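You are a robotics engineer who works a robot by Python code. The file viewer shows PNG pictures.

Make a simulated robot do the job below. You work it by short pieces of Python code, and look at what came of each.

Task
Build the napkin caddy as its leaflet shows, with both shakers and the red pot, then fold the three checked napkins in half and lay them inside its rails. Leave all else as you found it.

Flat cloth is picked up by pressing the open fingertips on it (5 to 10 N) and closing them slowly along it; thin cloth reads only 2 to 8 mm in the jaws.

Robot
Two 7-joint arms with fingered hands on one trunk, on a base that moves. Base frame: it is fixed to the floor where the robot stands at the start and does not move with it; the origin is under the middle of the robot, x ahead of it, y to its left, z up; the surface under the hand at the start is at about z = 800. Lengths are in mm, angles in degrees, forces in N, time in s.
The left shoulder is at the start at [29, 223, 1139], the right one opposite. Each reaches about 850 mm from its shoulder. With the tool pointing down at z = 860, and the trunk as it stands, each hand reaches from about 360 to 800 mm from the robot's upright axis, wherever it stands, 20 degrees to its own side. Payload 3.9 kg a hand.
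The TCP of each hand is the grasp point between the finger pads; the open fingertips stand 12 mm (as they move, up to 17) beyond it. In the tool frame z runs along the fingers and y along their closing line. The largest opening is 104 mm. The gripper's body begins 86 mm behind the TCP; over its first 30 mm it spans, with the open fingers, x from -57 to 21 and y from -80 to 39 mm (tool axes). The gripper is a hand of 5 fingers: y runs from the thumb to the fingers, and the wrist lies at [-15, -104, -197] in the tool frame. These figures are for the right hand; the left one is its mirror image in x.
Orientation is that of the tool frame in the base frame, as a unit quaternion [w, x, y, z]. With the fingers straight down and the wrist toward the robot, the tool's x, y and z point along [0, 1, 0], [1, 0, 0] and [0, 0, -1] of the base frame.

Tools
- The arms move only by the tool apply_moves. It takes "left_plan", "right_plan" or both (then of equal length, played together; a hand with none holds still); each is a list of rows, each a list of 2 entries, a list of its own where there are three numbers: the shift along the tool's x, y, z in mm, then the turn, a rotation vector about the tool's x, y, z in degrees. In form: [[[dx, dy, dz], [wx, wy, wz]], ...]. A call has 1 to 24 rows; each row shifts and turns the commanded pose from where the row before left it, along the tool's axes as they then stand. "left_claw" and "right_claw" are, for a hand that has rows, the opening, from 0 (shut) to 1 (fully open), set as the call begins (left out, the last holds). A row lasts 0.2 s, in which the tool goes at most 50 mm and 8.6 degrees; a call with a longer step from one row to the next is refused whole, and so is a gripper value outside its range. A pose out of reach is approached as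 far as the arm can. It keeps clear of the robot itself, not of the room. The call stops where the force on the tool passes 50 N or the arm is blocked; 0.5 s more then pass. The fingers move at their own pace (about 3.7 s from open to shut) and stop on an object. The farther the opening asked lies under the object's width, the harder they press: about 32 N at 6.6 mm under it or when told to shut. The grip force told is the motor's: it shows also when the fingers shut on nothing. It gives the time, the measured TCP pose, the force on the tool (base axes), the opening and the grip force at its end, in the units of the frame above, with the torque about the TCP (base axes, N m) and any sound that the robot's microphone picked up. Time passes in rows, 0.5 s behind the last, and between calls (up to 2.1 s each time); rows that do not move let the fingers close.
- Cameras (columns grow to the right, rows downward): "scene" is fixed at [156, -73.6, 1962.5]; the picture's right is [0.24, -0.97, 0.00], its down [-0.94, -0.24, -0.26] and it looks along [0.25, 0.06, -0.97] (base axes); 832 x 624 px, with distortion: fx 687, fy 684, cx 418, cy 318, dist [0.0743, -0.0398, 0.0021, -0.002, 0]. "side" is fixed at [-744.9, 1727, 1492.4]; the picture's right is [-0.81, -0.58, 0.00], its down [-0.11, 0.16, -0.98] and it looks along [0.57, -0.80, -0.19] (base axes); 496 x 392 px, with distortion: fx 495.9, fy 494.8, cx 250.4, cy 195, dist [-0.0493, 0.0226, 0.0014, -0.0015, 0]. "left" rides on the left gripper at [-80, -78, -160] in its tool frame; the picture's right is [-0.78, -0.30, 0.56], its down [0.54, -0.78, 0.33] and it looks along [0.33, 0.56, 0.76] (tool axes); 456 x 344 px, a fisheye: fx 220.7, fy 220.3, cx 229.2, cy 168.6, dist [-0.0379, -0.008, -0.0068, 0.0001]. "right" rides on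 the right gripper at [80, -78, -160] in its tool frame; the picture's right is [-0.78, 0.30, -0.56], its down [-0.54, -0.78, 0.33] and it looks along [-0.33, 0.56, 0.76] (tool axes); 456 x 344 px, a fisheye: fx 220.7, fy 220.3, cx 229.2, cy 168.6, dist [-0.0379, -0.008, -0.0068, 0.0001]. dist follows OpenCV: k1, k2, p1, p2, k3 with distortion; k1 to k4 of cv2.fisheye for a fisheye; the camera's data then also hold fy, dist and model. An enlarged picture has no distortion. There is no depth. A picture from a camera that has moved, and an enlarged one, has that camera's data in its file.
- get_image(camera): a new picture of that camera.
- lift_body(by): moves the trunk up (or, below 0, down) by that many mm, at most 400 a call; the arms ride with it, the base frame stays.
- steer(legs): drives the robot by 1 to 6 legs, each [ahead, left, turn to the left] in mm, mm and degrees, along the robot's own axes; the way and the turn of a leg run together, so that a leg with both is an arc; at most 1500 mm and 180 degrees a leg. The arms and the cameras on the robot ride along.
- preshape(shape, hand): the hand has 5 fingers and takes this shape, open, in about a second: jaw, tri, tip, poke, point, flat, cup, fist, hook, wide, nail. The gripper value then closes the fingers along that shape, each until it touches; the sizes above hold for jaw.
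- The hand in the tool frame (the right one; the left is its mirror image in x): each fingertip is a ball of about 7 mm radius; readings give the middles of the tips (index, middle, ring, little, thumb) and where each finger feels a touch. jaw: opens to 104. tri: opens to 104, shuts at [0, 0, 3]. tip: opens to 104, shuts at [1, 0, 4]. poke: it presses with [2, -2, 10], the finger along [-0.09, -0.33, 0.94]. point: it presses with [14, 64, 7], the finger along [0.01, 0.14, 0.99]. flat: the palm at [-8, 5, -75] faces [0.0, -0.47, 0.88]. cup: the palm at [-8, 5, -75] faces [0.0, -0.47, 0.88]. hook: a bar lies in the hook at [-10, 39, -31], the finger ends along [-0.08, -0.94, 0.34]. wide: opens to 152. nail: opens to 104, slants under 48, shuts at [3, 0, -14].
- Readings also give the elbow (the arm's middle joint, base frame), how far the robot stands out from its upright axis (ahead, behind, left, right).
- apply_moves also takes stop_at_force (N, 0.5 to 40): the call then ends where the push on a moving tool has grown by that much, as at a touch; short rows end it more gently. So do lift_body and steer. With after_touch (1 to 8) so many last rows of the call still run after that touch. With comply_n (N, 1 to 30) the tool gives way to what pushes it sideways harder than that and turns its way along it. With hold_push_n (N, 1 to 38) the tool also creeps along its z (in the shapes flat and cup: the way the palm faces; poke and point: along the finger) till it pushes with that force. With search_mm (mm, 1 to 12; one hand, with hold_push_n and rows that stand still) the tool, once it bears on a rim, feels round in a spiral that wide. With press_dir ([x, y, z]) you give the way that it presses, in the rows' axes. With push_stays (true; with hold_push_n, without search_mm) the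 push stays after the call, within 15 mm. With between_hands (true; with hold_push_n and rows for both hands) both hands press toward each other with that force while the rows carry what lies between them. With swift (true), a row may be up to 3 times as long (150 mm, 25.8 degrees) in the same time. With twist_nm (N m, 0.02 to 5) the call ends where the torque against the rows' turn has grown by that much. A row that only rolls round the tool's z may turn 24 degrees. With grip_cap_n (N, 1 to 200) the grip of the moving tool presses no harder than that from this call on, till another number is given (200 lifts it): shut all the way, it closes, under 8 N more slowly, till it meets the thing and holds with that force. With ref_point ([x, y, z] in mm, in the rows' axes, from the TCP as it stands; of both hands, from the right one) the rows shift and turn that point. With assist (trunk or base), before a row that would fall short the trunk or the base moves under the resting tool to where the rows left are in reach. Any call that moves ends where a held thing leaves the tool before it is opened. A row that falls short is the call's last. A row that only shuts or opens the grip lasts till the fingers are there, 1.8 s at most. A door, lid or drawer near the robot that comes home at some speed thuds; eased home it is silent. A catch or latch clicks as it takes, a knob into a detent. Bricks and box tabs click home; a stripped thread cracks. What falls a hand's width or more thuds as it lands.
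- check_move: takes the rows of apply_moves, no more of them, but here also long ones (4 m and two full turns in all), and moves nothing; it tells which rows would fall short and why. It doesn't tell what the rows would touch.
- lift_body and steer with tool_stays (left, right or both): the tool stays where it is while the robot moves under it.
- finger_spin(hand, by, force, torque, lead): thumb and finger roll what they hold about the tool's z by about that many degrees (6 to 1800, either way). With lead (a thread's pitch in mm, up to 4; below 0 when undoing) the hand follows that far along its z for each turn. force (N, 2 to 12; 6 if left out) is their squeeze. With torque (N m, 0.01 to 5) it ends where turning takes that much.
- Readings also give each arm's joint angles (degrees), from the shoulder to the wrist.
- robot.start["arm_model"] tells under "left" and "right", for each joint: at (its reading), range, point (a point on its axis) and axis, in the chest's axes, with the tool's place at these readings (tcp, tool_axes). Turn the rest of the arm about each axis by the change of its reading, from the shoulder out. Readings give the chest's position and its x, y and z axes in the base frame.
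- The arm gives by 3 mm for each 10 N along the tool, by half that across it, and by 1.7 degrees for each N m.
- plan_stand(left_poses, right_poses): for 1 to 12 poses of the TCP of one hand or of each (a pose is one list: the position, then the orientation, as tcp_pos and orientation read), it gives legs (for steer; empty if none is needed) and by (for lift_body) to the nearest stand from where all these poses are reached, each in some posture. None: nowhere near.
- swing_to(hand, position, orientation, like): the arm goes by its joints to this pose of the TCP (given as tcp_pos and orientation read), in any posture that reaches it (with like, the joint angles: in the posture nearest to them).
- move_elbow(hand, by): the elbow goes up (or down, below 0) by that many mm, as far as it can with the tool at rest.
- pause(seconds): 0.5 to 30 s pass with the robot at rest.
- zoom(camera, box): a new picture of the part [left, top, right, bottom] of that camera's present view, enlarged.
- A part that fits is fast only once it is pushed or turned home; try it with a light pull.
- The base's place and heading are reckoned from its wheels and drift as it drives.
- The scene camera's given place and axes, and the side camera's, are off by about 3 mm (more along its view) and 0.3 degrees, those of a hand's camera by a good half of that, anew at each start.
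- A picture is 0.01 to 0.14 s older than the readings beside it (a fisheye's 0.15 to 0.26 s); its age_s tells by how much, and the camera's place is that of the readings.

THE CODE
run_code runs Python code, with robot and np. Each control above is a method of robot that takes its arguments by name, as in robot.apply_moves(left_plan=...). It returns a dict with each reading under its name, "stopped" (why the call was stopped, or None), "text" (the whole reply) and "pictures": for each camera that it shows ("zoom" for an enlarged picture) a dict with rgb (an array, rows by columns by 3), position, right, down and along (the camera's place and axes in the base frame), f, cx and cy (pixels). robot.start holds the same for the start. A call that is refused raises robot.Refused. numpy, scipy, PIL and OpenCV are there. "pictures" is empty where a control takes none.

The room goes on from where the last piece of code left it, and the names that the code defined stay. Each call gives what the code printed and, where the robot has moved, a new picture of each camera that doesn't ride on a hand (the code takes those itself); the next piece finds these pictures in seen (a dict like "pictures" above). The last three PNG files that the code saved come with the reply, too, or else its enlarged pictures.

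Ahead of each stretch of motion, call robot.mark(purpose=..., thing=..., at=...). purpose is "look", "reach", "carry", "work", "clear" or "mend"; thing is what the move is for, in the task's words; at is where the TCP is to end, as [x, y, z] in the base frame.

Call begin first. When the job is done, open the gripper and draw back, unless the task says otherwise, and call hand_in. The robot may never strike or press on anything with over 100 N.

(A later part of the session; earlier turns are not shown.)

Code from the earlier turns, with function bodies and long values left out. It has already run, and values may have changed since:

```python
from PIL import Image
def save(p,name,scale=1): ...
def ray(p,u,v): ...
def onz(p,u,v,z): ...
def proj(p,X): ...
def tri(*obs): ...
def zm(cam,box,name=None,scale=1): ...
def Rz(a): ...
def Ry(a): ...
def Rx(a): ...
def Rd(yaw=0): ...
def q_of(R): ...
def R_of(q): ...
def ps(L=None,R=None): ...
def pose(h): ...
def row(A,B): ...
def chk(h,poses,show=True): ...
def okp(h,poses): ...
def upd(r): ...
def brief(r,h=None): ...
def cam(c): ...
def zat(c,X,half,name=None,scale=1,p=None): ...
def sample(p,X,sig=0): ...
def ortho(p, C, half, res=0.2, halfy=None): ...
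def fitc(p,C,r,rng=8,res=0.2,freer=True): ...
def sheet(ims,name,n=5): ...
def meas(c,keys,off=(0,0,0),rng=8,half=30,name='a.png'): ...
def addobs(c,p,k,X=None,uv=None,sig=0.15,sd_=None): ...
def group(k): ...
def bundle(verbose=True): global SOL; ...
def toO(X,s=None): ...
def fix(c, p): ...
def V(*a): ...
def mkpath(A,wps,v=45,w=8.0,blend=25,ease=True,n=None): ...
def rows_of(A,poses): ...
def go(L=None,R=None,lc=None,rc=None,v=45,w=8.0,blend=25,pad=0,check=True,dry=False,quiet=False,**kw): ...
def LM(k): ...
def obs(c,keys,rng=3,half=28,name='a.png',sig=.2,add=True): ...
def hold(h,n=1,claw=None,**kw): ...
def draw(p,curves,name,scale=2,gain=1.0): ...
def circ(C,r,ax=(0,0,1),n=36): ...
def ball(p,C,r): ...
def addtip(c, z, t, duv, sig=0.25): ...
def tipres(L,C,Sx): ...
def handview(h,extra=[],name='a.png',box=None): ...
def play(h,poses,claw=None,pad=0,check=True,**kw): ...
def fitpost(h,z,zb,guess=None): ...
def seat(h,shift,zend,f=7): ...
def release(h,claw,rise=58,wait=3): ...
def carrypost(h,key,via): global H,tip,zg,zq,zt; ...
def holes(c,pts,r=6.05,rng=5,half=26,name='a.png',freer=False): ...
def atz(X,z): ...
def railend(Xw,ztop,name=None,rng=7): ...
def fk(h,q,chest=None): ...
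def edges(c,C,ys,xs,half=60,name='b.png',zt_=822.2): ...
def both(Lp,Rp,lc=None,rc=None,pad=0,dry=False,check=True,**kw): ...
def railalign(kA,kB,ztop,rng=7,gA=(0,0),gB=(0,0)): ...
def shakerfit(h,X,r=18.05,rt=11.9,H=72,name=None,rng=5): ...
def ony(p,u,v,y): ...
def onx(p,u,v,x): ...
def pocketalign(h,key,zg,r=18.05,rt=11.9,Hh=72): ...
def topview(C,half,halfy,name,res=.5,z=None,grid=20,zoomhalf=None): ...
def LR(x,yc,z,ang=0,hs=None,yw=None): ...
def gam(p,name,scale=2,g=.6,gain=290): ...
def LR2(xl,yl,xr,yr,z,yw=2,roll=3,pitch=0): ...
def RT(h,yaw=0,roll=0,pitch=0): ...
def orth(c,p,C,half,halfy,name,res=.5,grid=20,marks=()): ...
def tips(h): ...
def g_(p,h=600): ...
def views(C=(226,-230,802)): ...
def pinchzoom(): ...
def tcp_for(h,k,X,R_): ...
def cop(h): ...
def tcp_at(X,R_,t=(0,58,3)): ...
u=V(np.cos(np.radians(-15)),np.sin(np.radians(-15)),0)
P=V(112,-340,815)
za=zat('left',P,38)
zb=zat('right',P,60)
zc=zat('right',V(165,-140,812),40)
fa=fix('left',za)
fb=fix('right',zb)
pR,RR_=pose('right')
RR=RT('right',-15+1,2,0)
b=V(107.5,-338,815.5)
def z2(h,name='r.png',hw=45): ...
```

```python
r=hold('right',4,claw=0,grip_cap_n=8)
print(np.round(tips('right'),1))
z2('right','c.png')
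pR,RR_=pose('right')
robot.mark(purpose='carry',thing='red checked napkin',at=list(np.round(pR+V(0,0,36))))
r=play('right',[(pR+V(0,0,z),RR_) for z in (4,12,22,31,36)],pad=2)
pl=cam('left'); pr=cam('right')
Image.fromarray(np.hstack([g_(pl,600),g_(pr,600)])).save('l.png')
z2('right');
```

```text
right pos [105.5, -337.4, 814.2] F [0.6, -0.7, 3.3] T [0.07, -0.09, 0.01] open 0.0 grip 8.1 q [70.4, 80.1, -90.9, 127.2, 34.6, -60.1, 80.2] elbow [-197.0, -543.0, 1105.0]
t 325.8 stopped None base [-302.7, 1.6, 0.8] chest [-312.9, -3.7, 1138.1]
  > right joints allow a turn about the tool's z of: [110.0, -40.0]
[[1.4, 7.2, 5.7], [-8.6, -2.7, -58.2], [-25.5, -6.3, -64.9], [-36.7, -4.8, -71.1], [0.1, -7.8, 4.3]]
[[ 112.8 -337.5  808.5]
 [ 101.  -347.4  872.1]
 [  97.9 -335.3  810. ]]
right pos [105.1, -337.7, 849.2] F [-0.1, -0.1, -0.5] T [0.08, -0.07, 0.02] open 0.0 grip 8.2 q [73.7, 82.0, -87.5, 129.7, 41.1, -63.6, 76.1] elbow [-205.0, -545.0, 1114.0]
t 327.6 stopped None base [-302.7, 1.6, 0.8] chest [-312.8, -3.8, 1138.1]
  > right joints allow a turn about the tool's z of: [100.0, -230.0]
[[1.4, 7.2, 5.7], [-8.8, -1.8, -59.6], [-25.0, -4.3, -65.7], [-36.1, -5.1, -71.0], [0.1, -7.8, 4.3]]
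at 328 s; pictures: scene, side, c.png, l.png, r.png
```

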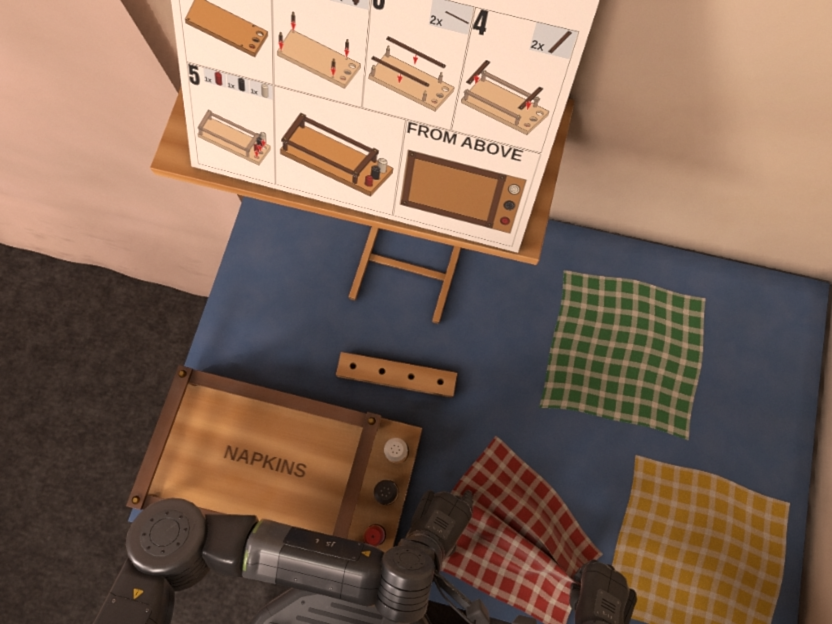

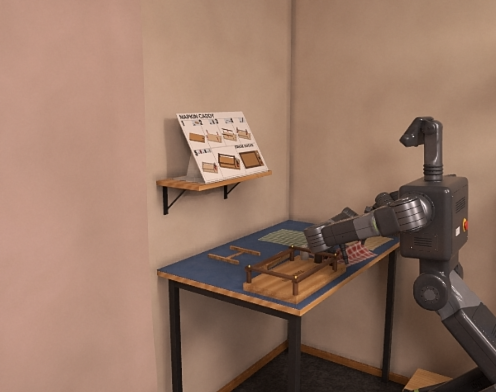

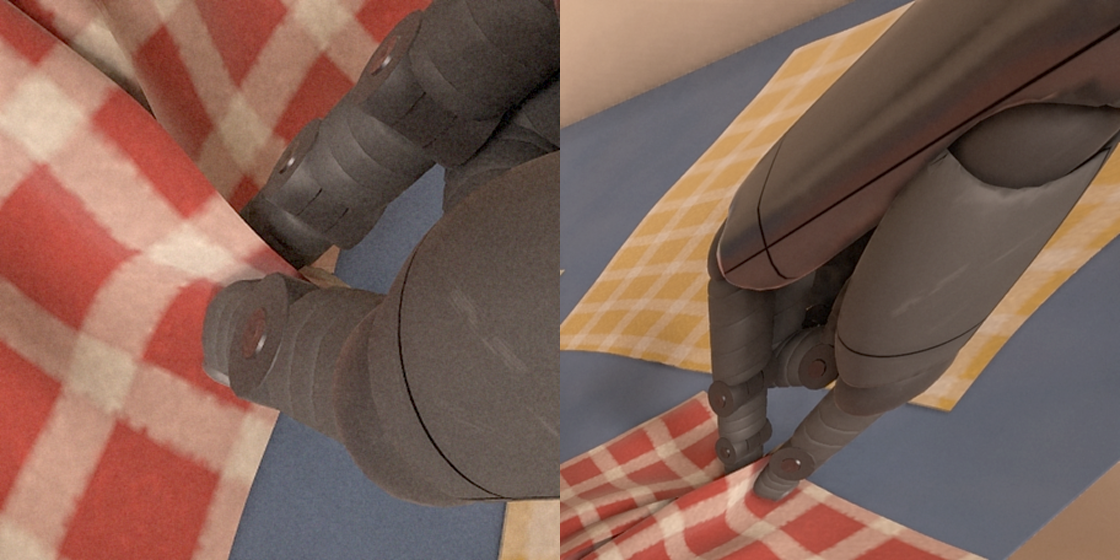

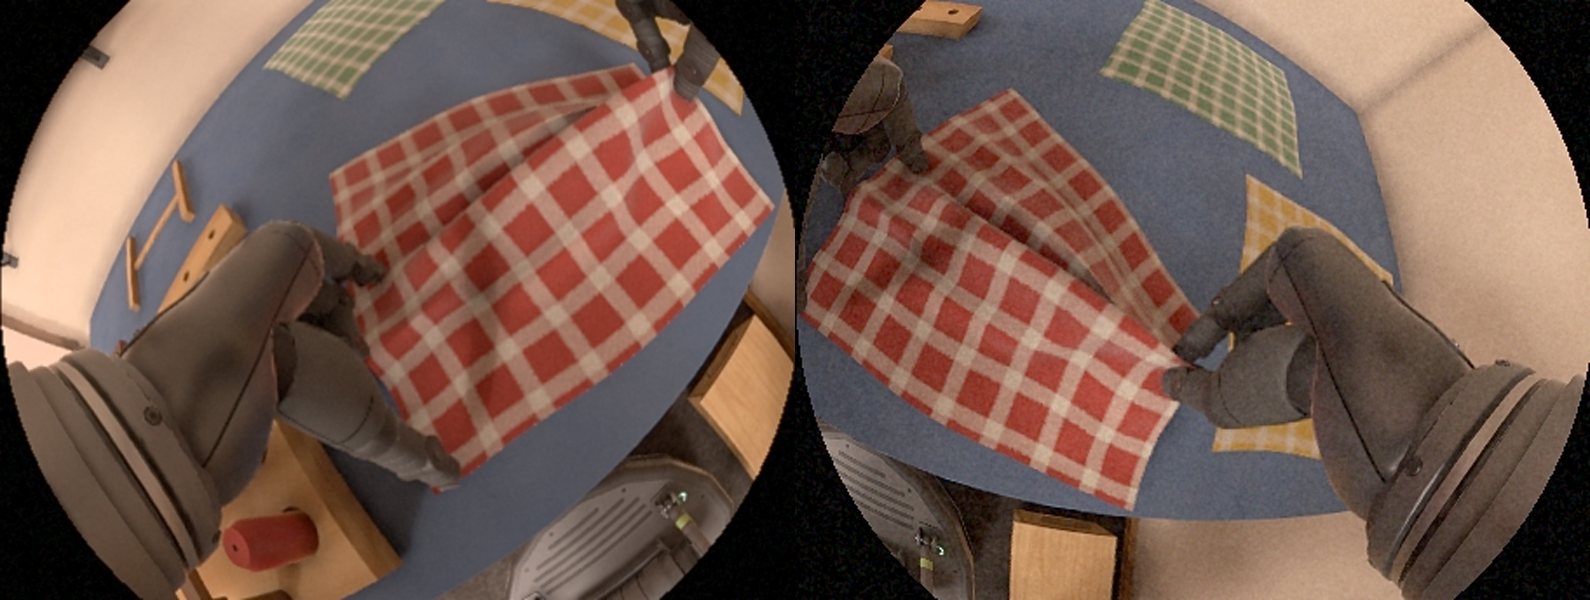

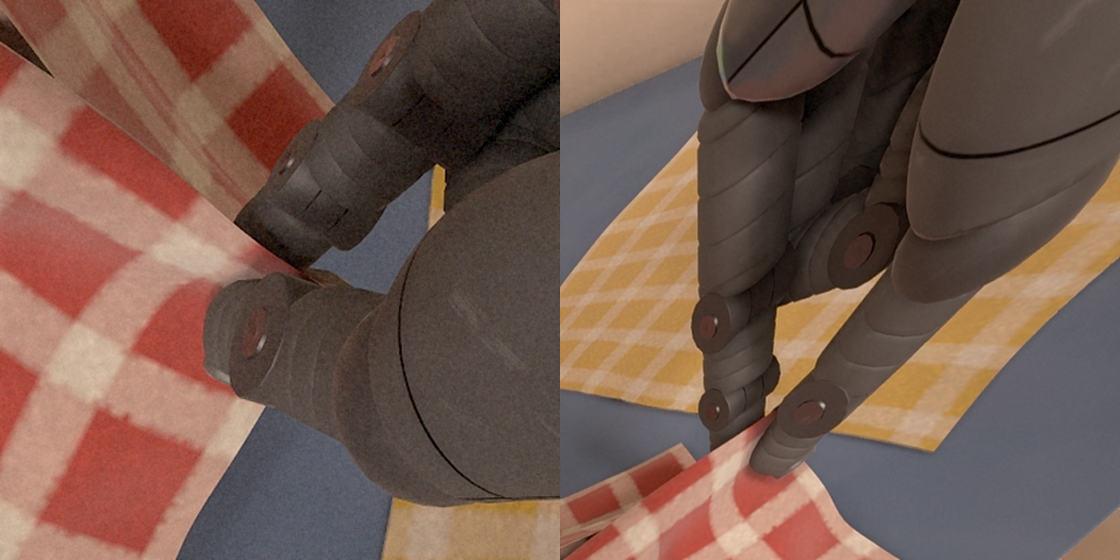

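```python
pL,RL_=pose('left'); pR,RR_=pose('right')
robot.mark(purpose='work',thing='red checked napkin',at=list(np.round(pL-u*18)))
fr=[.15,.4,.65,.88,1]
r=both([(pL+u*(-18*f),RL_) for f in fr],[(pR+V(0,0,24*f),RR_) for f in fr],pad=2)
print(np.round(tips('left'),1))
pl=cam('left'); pr=cam('right')
Image.fromarray(np.hstack([g_(pl,600),g_(pr,600)])).save('l.png')
def zz(c,X,w,h=560):
    p=cam(c);uu,vv=proj(p,X)[0];H,W=p['rgb'].shape[:2]
    l=int(min(max(uu-w,0),W-2*w));t=int(min(max(vv-w,0),H-2*w))
    return zm(c,[l,t,l+2*w,t+2*w])
P=V(155,-135,812)
za=zz('left',P,55); zb=zz('right',P,36)
Image.fromarray(np.hstack([g_(za,684),g_(zb,684)])).save('r.png')
topview([156,-235,803],160,170,'c.png',res=.5)
```

```text
left pos [114.0, -128.6, 813.7] F [2.3, -1.6, 3.9] T [-0.04, -0.13, -0.05] open 104.1 grip 0.1 q [71.1, 3.6, -87.5, 96.7, 37.3, -82.3, 76.2] elbow [27.0, 226.0, 1009.0]
right pos [106.3, -337.5, 872.6] F [-0.2, 0.3, -0.5] T [0.08, -0.08, 0.03] open 0.0 grip 8.2 q [76.0, 82.7, -85.0, 130.8, 45.5, -66.3, 73.7] elbow [-208.0, -546.0, 1119.0]
t 329.3 stopped None base [-302.7, 1.6, 0.8] chest [-312.2, -4.0, 1138.1]
  > left joints allow a turn about the tool's z of: [140.0, -80.0]
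  > right joints allow a turn about the tool's z of: [100.0, -230.0]
[[0.1, 61.1, 0.5], [9.0, -4.1, -46.9], [24.6, -7.7, -55.6], [37.4, -7.6, -62.2], [0.0, -60.2, 0.4]] [[1.4, 7.2, 5.7], [-8.8, -1.8, -59.6], [-25.0, -4.3, -65.7], [-36.1, -5.1, -71.0], [0.1, -7.8, 4.3]]
[[ 172.  -146.7  807.6]
 [ 117.5 -117.8  860.3]
 [  56.8 -110.7  818.8]]
at 330 s; pictures: scene, side, l.png, r.png, c.png
```

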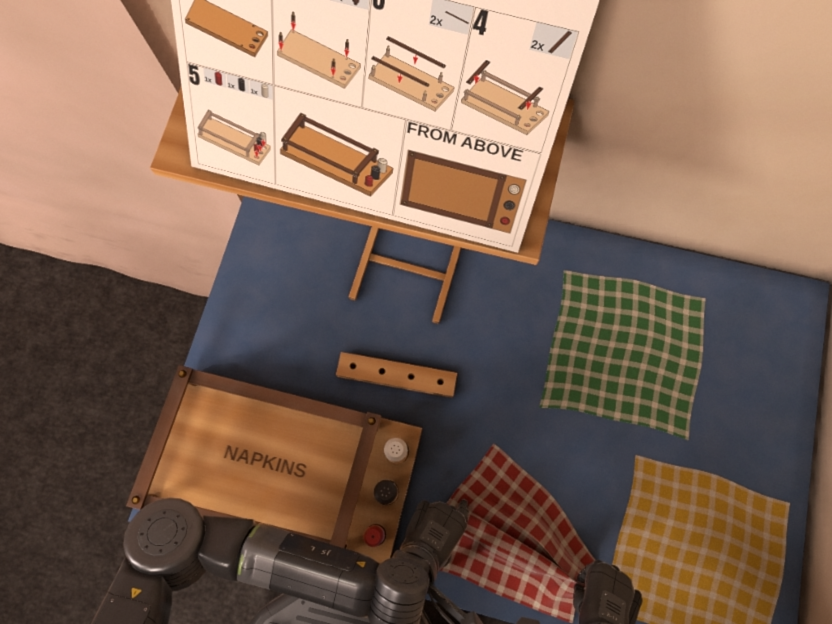

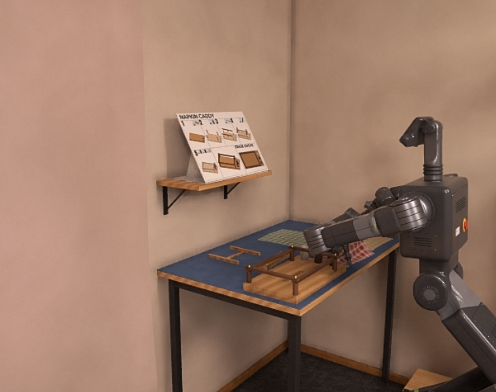

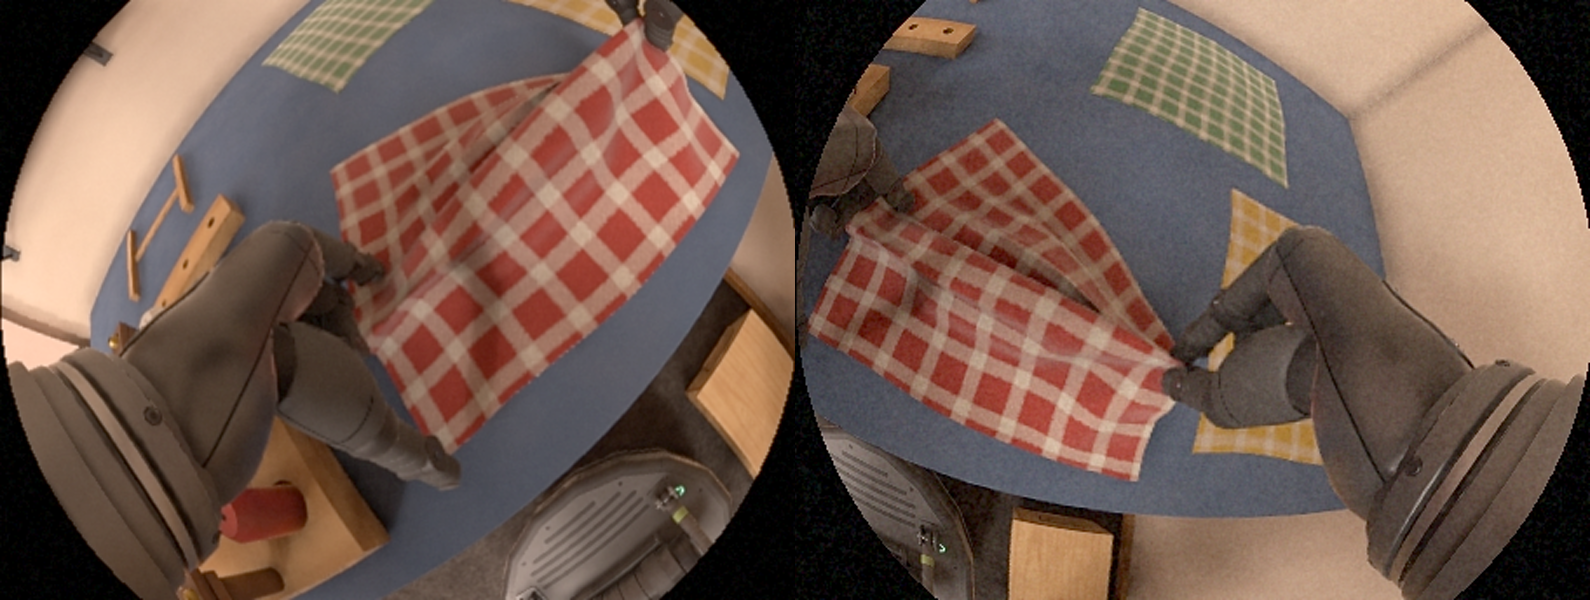

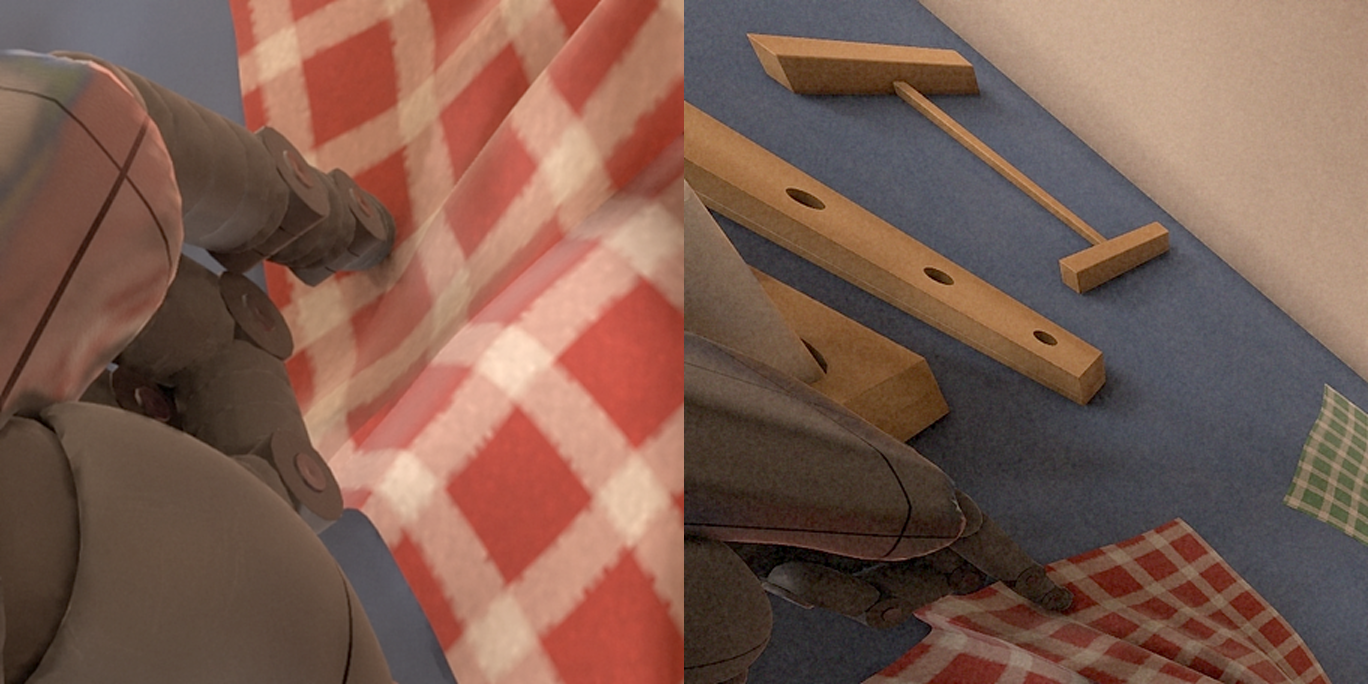

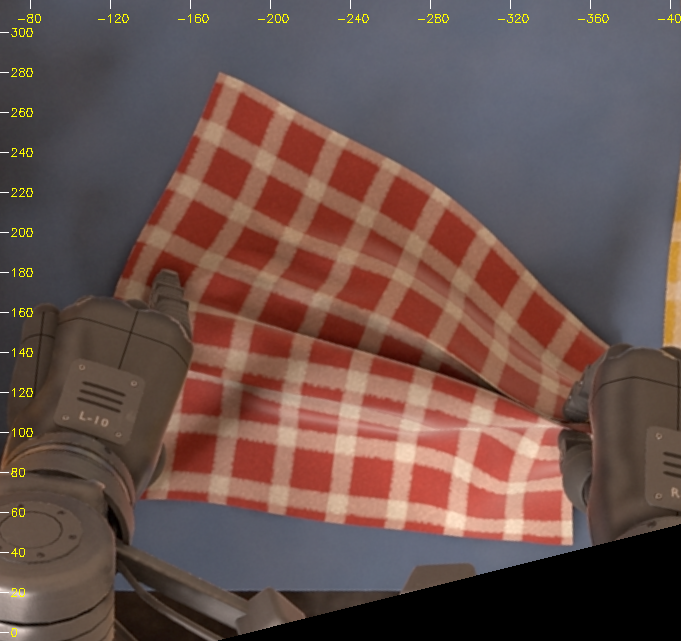

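```python
zb=zm('right',[15,95,95,175]); 
zs=zat('scene',V(150,-170,815),45)
Image.fromarray(g_(zb,912)).save('r.png')
Image.fromarray(g_(zs,900)).save('c.png')
za=zm('left',[195,130,295,230]);Image.fromarray(g_(za,912)).save('l.png')
print(zb['rgb'].shape,zs['rgb'].shape,za['rgb'].shape)
```

```text
(456, 456, 3) (627, 832, 3) (456, 456, 3)
at 330 s; pictures: r.png, c.png, l.png
```

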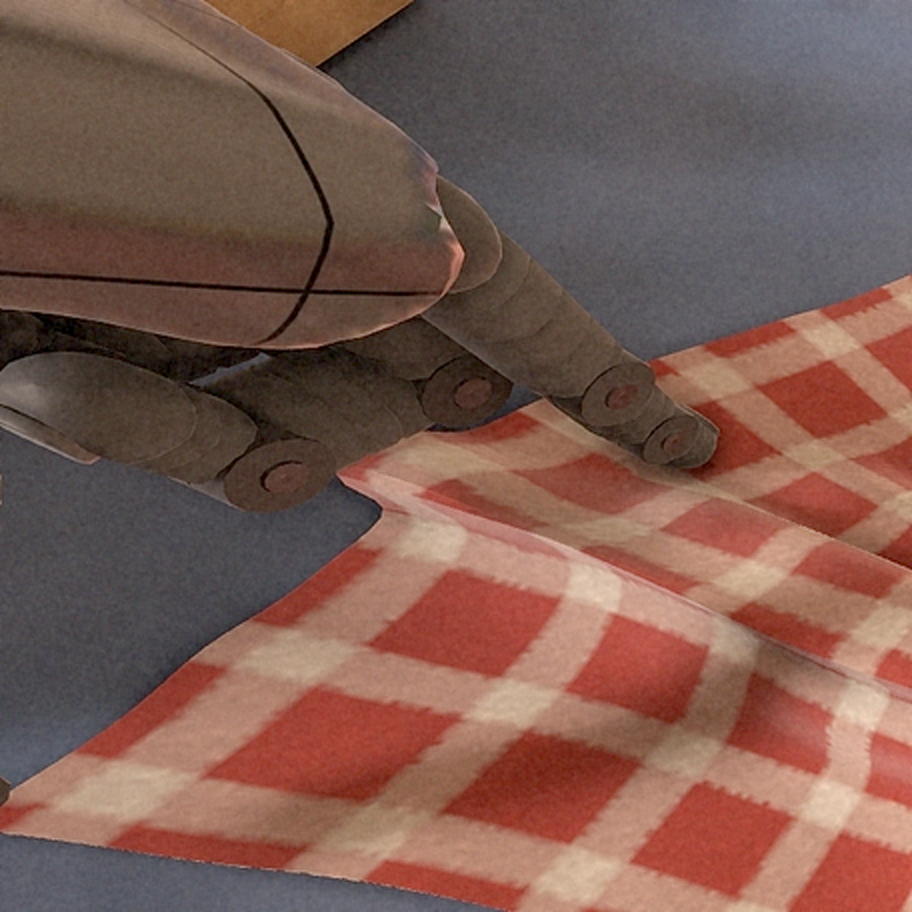

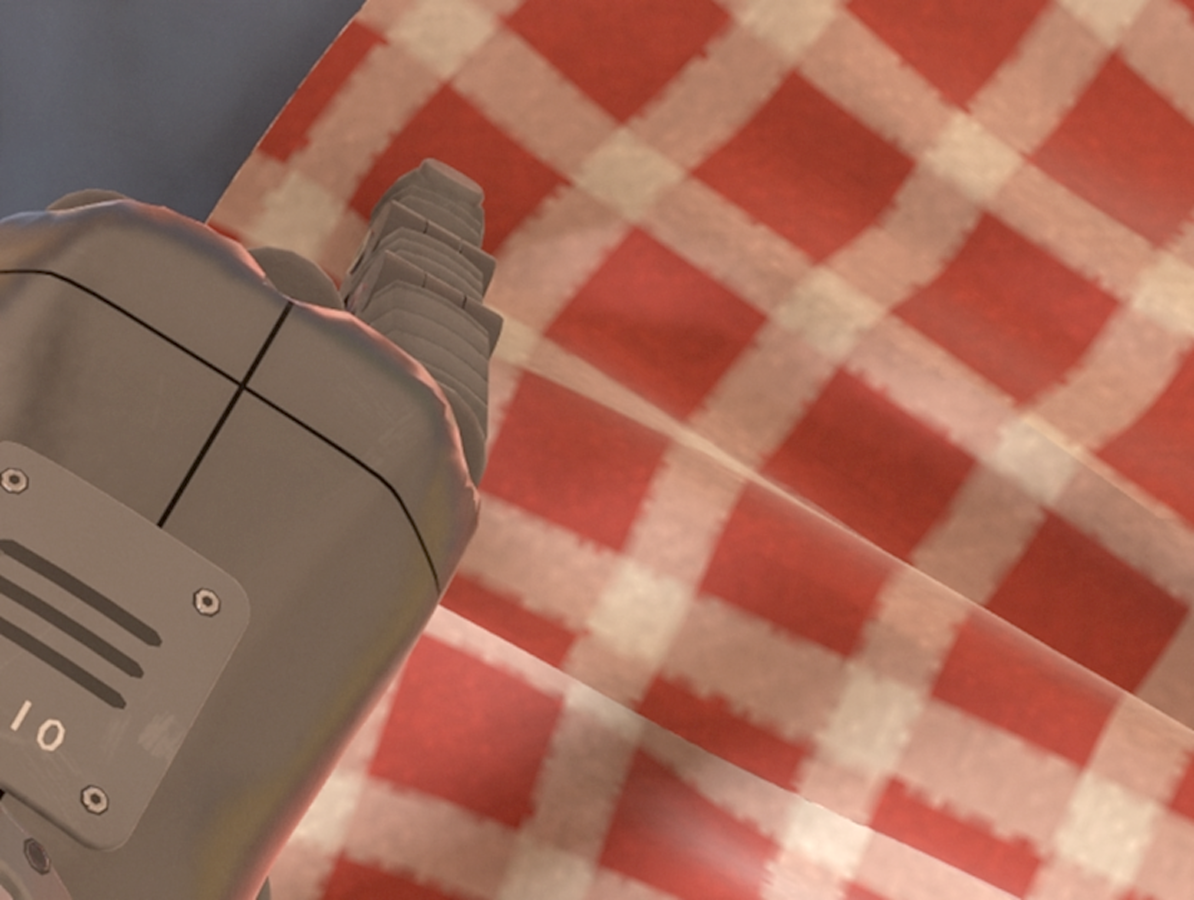

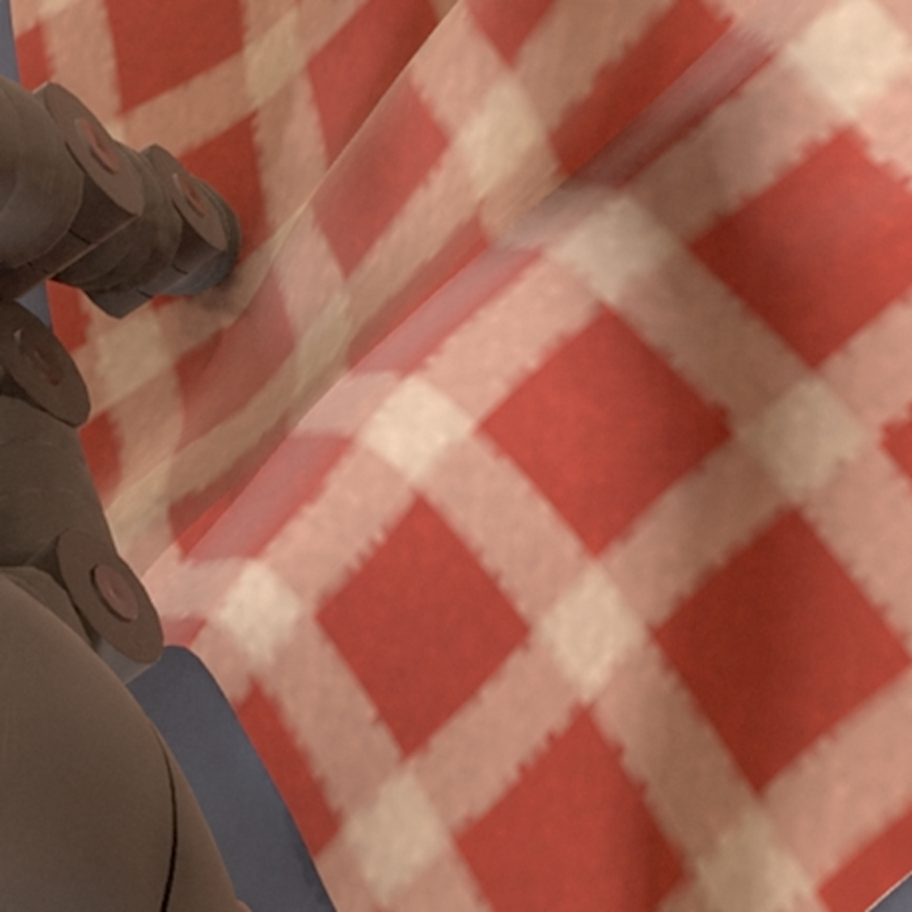

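```python
fa=fix('left',za);fb=fix('right',zb)
for nm,a,b in (('6x1',(258,608),(435,543)),('6x2',(415,432),(592,583)),('7x1',(400,835),(290,660)),('7x2',(592,635),(510,705)),('5x2',(318,345),(603,535)),('5x1',(135,520),(440,465)),('crest1',(165,565),(390,490)),('crest2',(325,395),(560,550)),('5x3',(500,140),(752,577)),('4x1',(125,355),(560,425))):
    X,e=tri((fa,a[0]/2,a[1]/2),(fb,b[0]/2,b[1]/2)); print(nm,X,e)
```

```text
6x1 [ 129.6 -125.6  807.2] [0.2, 0.2]
6x2 [ 128.9 -151.8  810.7] [0.6, 0.6]
7x1 [  99.  -122.8  809.7] [0.2, 0.2]
7x2 [ 101.  -150.1  804.5] [0.2, 0.2]
5x2 [ 136.  -153.2  823.6] [0.4, 0.4]
5x1 [ 141.6 -124.5  819. ] [0.1, 0.1]
crest1 [ 130.2 -126.5  827. ] [0.2, 0.2]
crest2 [ 128.7 -151.   827.7] [0.5, 0.5]
5x3 [ 134.2 -180.4  828.4] [0.6, 0.6]
4x1 [ 158.8 -134.8  818.4] [0.6, 0.6]
at 330 s; pictures: none, as the robot has not moved
```

```python
pL,RL_=pose('left'); pR,RR_=pose('right')
RL=RT('left',-8,2,0); RR=RT('right',-6,2,0)
robot.mark(purpose='reach',thing='red checked napkin',at=[132,-138,817])
r=go(L=[(pL+V(3,0,30),RL_)],R=[(pR,RR_)],v=14,quiet=True)
Lp=mkpath(pose('left'),[(V(132,-138,846),RL)],n=10); Rp=mkpath(pose('right'),[(pR,RR)],n=10)
r=both(Lp,Rp,lc=.23,pad=4)
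print(np.round(tips('left'),1))
za=zm('left',[185,140,305,260]);zb=zm('right',[15,95,95,175])
fa=fix('left',za);fb=fix('right',zb)
line=[V(129.5,y,827.5) for y in np.arange(-120,-160,-3.)]
draw(fa,[np.array(line)],'l.png');draw(fb,[np.array(line)],'r.png')
```

```text
left pos [131.6, -138.9, 846.2] F [0.3, -0.3, 0.2] T [0.05, 0.06, 0.02] open 21.2 grip 0.0 q [73.7, -0.6, -86.7, 95.4, 33.2, -90.0, 85.0] elbow [32.0, 202.0, 1023.0]
right pos [106.0, -337.6, 872.5] F [-0.2, -0.2, -0.3] T [0.06, -0.05, 0.01] open 0.0 grip 7.9 q [75.5, 85.0, -85.0, 130.1, 47.6, -59.4, 64.9] elbow [-221.0, -548.0, 1122.0]
t 333.5 stopped None base [-302.7, 1.6, 0.8] chest [-312.3, -4.2, 1138.1]
  > left joints allow a turn about the tool's z of: [160.0, -70.0]
  > right joints allow a turn about the tool's z of: [110.0, -220.0]
[[0.1, 18.4, 4.0], [9.0, -4.1, -46.9], [24.5, -7.0, -55.1], [35.5, -8.1, -61.4], [-0.1, -19.5, 2.6]] [[1.4, 7.2, 5.7], [-8.8, -1.8, -59.6], [-25.0, -4.3, -65.7], [-36.1, -5.1, -71.0], [0.1, -7.8, 4.3]]
[[ 149.8 -141.5  842.2]
 [ 129.  -127.9  892.8]
 [ 112.3 -136.4  843.6]]
at 334 s; pictures: scene, side, l.png, r.png
```

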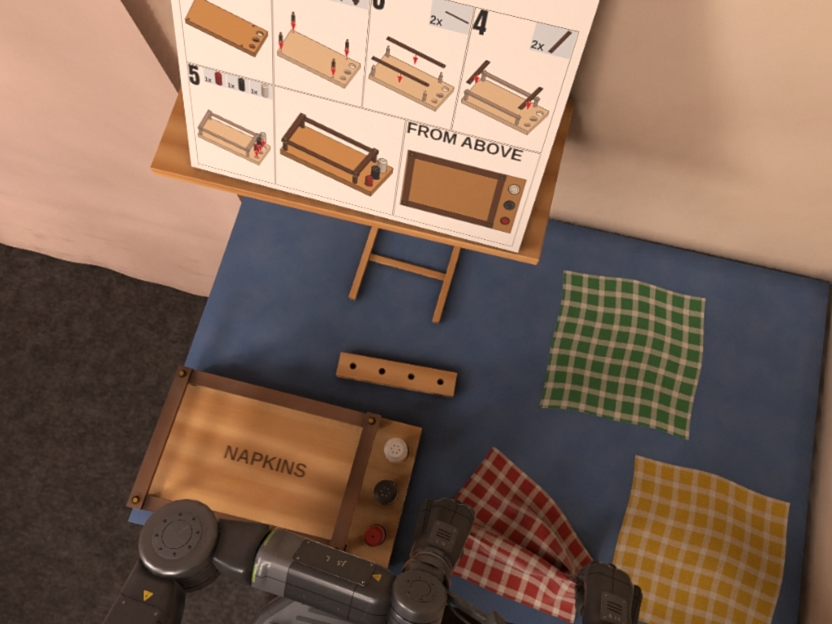

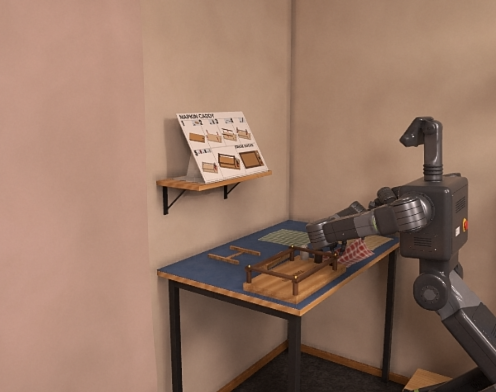

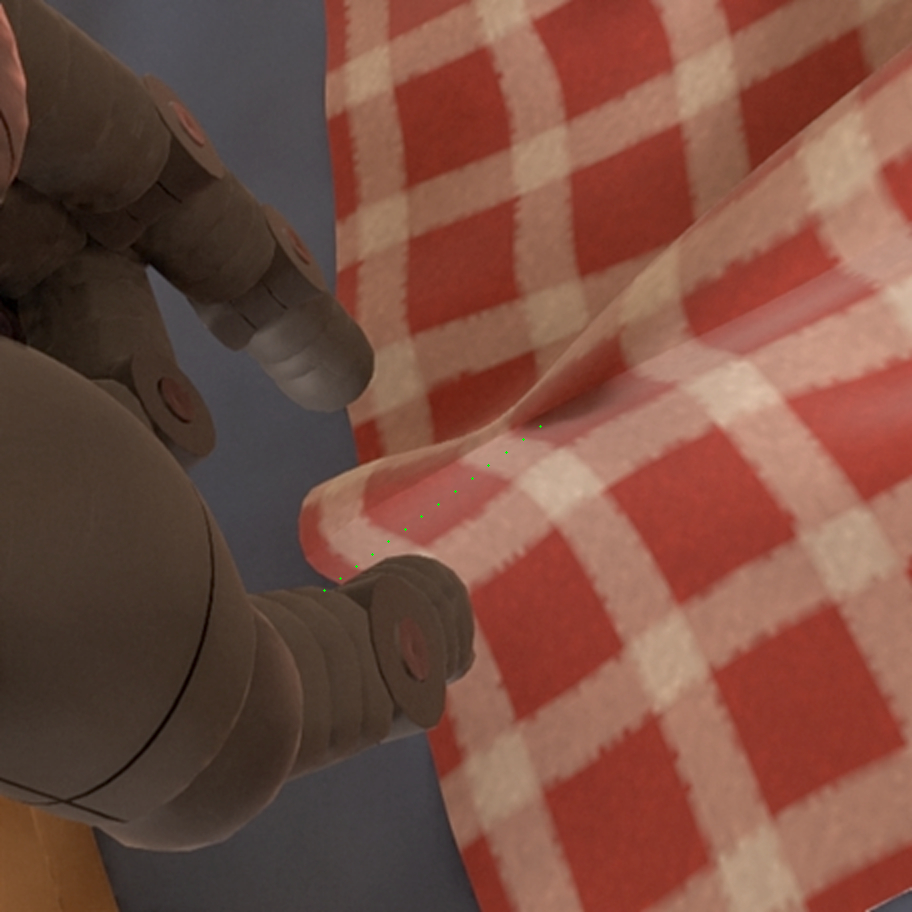

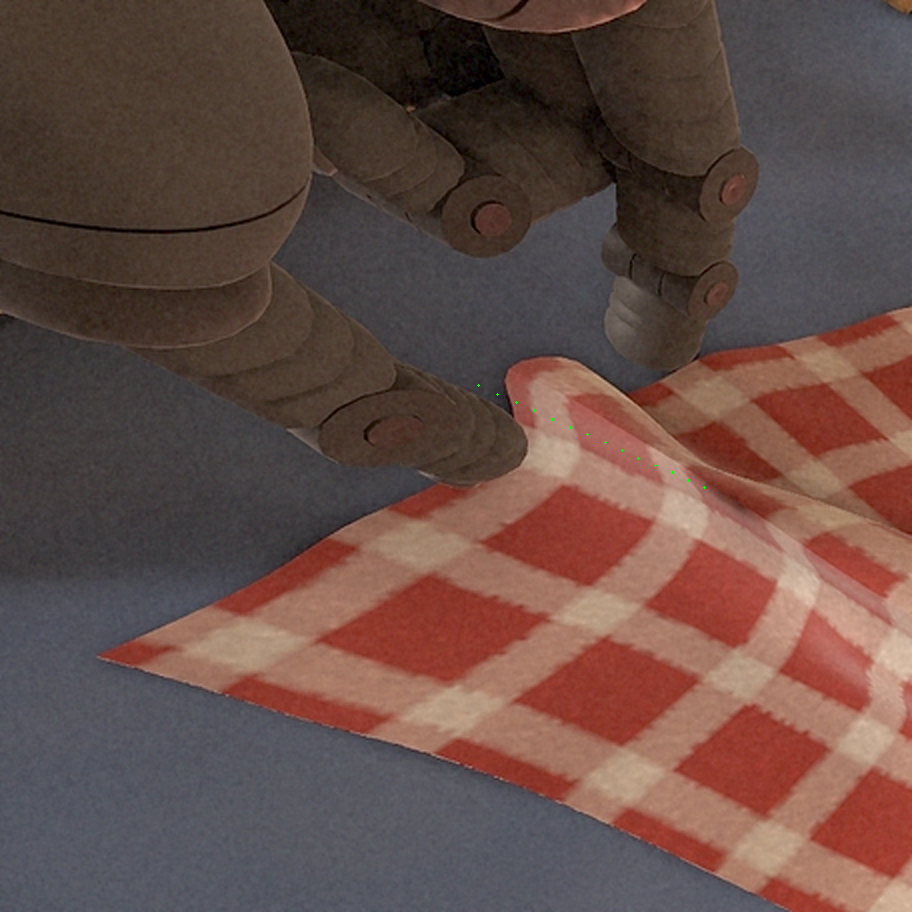

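```python
res={}
for nm,a,b in (('5x1',(330,492),(565,372)),('top1',(340,515),(540,385)),('6x2',(562,482),(680,510)),('top2',(497,437),(660,460)),('4x1',(395,380),(705,390)),('5x3',(655,275),(800,510))):
    X,e=tri((fa,a[0]/2,a[1]/2),(fb,b[0]/2,b[1]/2)); print(nm,X,e); res[nm]=X
```

```text
5x1 [ 139.3 -128.8  830.4] [0.2, 0.2]
top1 [ 132.1 -131.1  835.9] [0.6, 0.6]
6x2 [ 125.2 -155.4  819.2] [0.4, 0.4]
top2 [ 125.  -156.9  841.4] [0.2, 0.2]
4x1 [ 156.9 -140.3  815.8] [1.0, 1.0]
5x3 [ 120.6 -186.6  857.8] [0.5, 0.5]
at 334 s; pictures: none, as the robot has not moved
```

```python
pL,RL_=pose('left')
a=V(136,-142,821)
r=play('left',[(V(135,-141,842),RL_),(V(136,-142,833),RL_),(V(136,-142,825),RL_),(a,RL_)],claw=.27)
r=hold('left',5,claw=0,grip_cap_n=8)
za=zm('left',[185,140,305,260]);zb=zm('right',[15,95,95,175])
Image.fromarray(np.hstack([g_(za,684),g_(zb,684)])).save('r.png')
pl=cam('left'); pr=cam('right')
Image.fromarray(np.hstack([g_(pl,600),g_(pr,600)])).save('l.png')
```

```text
left pos [136.8, -141.6, 821.0] F [0.6, 0.0, 0.1] T [0.0, 0.09, -0.01] open 26.1 grip 0.0 q [71.5, -1.0, -88.3, 92.4, 30.9, -87.0, 84.8] elbow [27.0, 200.0, 1011.0]
t 334.6 stopped None base [-302.7, 1.6, 0.8] chest [-312.3, -4.2, 1138.1]
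  > left joints allow a turn about the tool's z of: [150.0, -70.0]
[[-0.1, 20.7, 4.5], [9.0, -4.1, -46.9], [24.5, -7.0, -55.1], [35.5, -8.1, -61.4], [0.2, -21.8, 3.3]]
left pos [136.6, -141.8, 821.3] F [0.6, 0.1, 0.1] T [0.0, 0.1, -0.01] open 0.0 grip 7.8 q [71.5, -1.0, -88.3, 92.5, 30.9, -87.0, 84.8] elbow [27.0, 200.0, 1011.0]
t 337.6 stopped None base [-302.7, 1.6, 0.8] chest [-312.3, -4.2, 1138.1]
  > left joints allow a turn about the tool's z of: [150.0, -70.0]
[[-2.8, 5.3, 4.8], [9.6, -3.3, -58.2], [24.8, -4.9, -64.5], [37.9, -6.1, -69.6], [-1.2, -8.5, 4.0]]
at 338 s; pictures: scene, side, r.png, l.png
```

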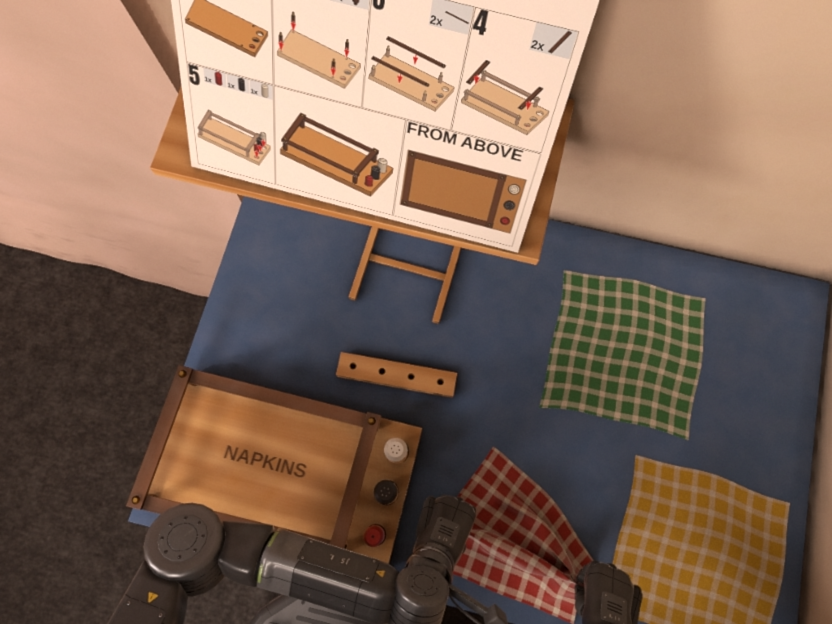

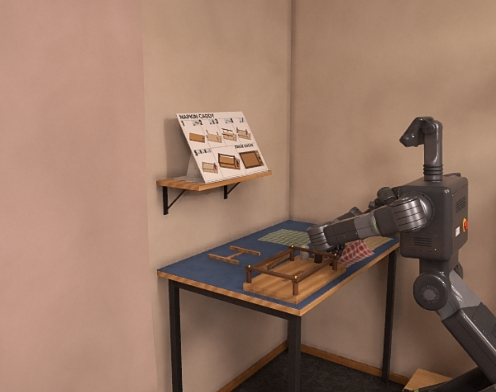

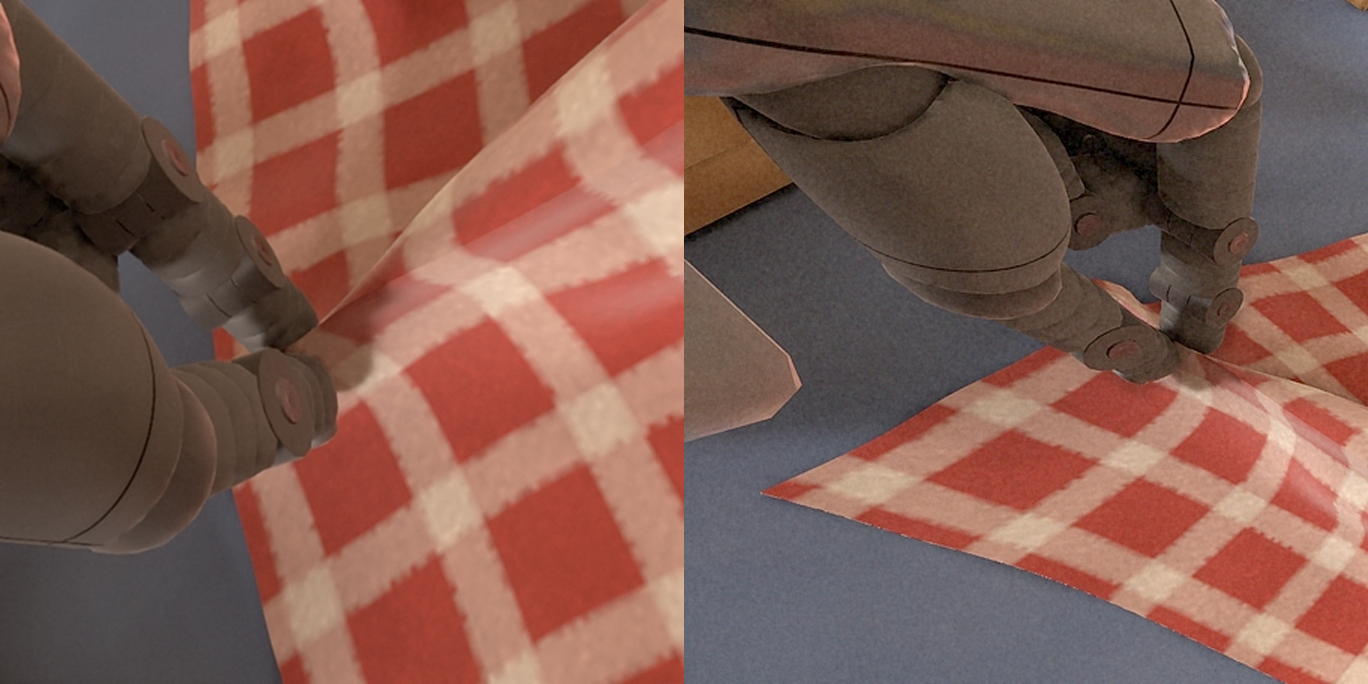

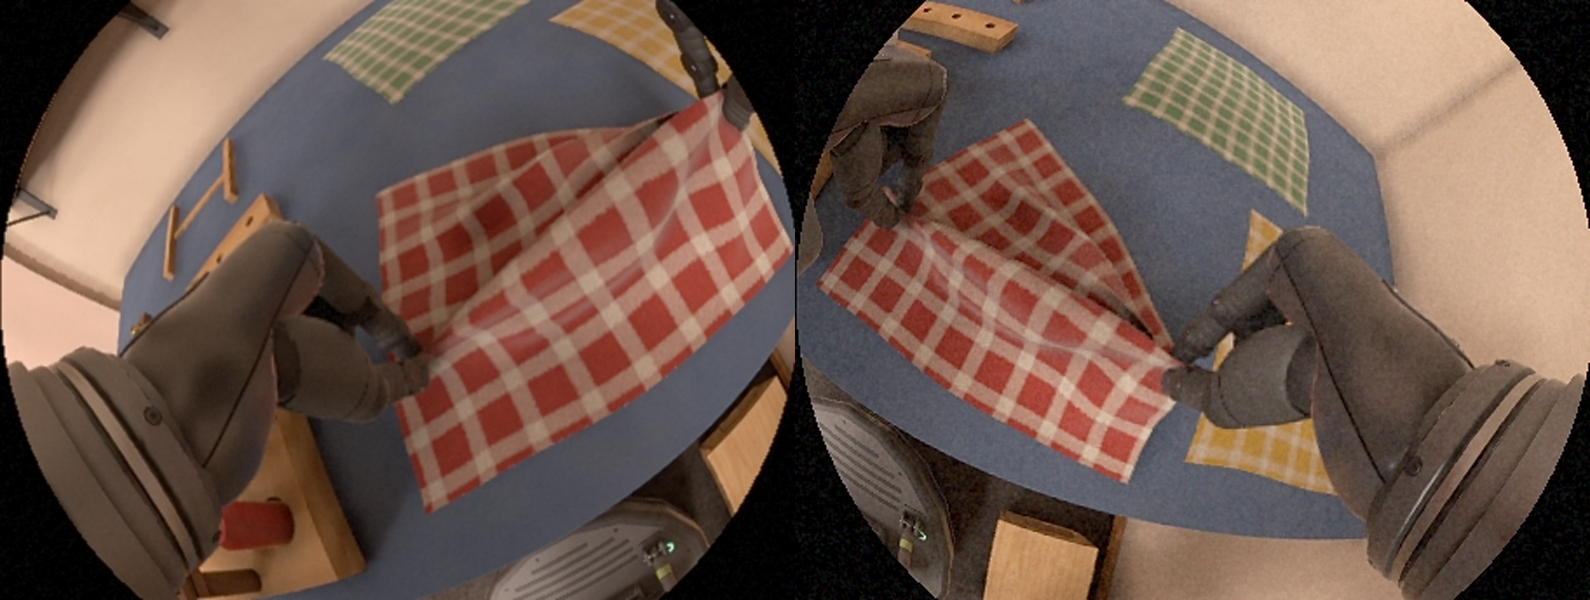

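```python
print(robot.start['arm_model']['left']['range'])
pL,RL_=pose('left'); pR,RR_=pose('right')
robot.mark(purpose='carry',thing='red checked napkin',at=[150,-136,910])
RL=RT('left',-4,2,0); RR=RT('right',0,2,0)
r=go(L=[(pL+V(2,0,30),RL_),(V(150,-136,905),RL)],R=[(pR+V(6,0,4),RR_),(V(146,-339,905),RR)],v=16,pad=2)
pl=cam('left'); pr=cam('right')
Image.fromarray(np.hstack([g_(pl,600),g_(pr,600)])).save('l.png')
topview([156,-235,803],160,170,'c.png',res=.5)
```

```text
[[-66.0, 170.0], [-23.0, 147.0], [-147.0, 147.0], [2.0, 144.0], [-164.0, 164.0], [-115.0, 115.0], [-172.0, 172.0]]
left pos [149.6, -135.7, 905.3] F [0.5, -0.1, 0.1] T [0.01, 0.09, 0.01] open 0.0 grip 7.8 q [81.8, -1.4, -83.8, 94.1, 41.1, -93.4, 86.0] elbow [45.0, 198.0, 1069.0]
right pos [146.3, -338.5, 904.8] F [-0.5, -0.3, -0.1] T [0.06, -0.07, 0.02] open 0.0 grip 8.5 q [79.7, 81.1, -81.2, 122.1, 59.0, -59.0, 50.4] elbow [-198.0, -544.0, 1122.0]
t 339.7 stopped None base [-302.7, 1.6, 0.8] chest [-312.2, -4.2, 1138.4]
  > left joints allow a turn about the tool's z of: [160.0, -70.0]
  > right joints allow a turn about the tool's z of: [130.0, -200.0]
at 343 s; pictures: scene, side, l.png, c.png
```

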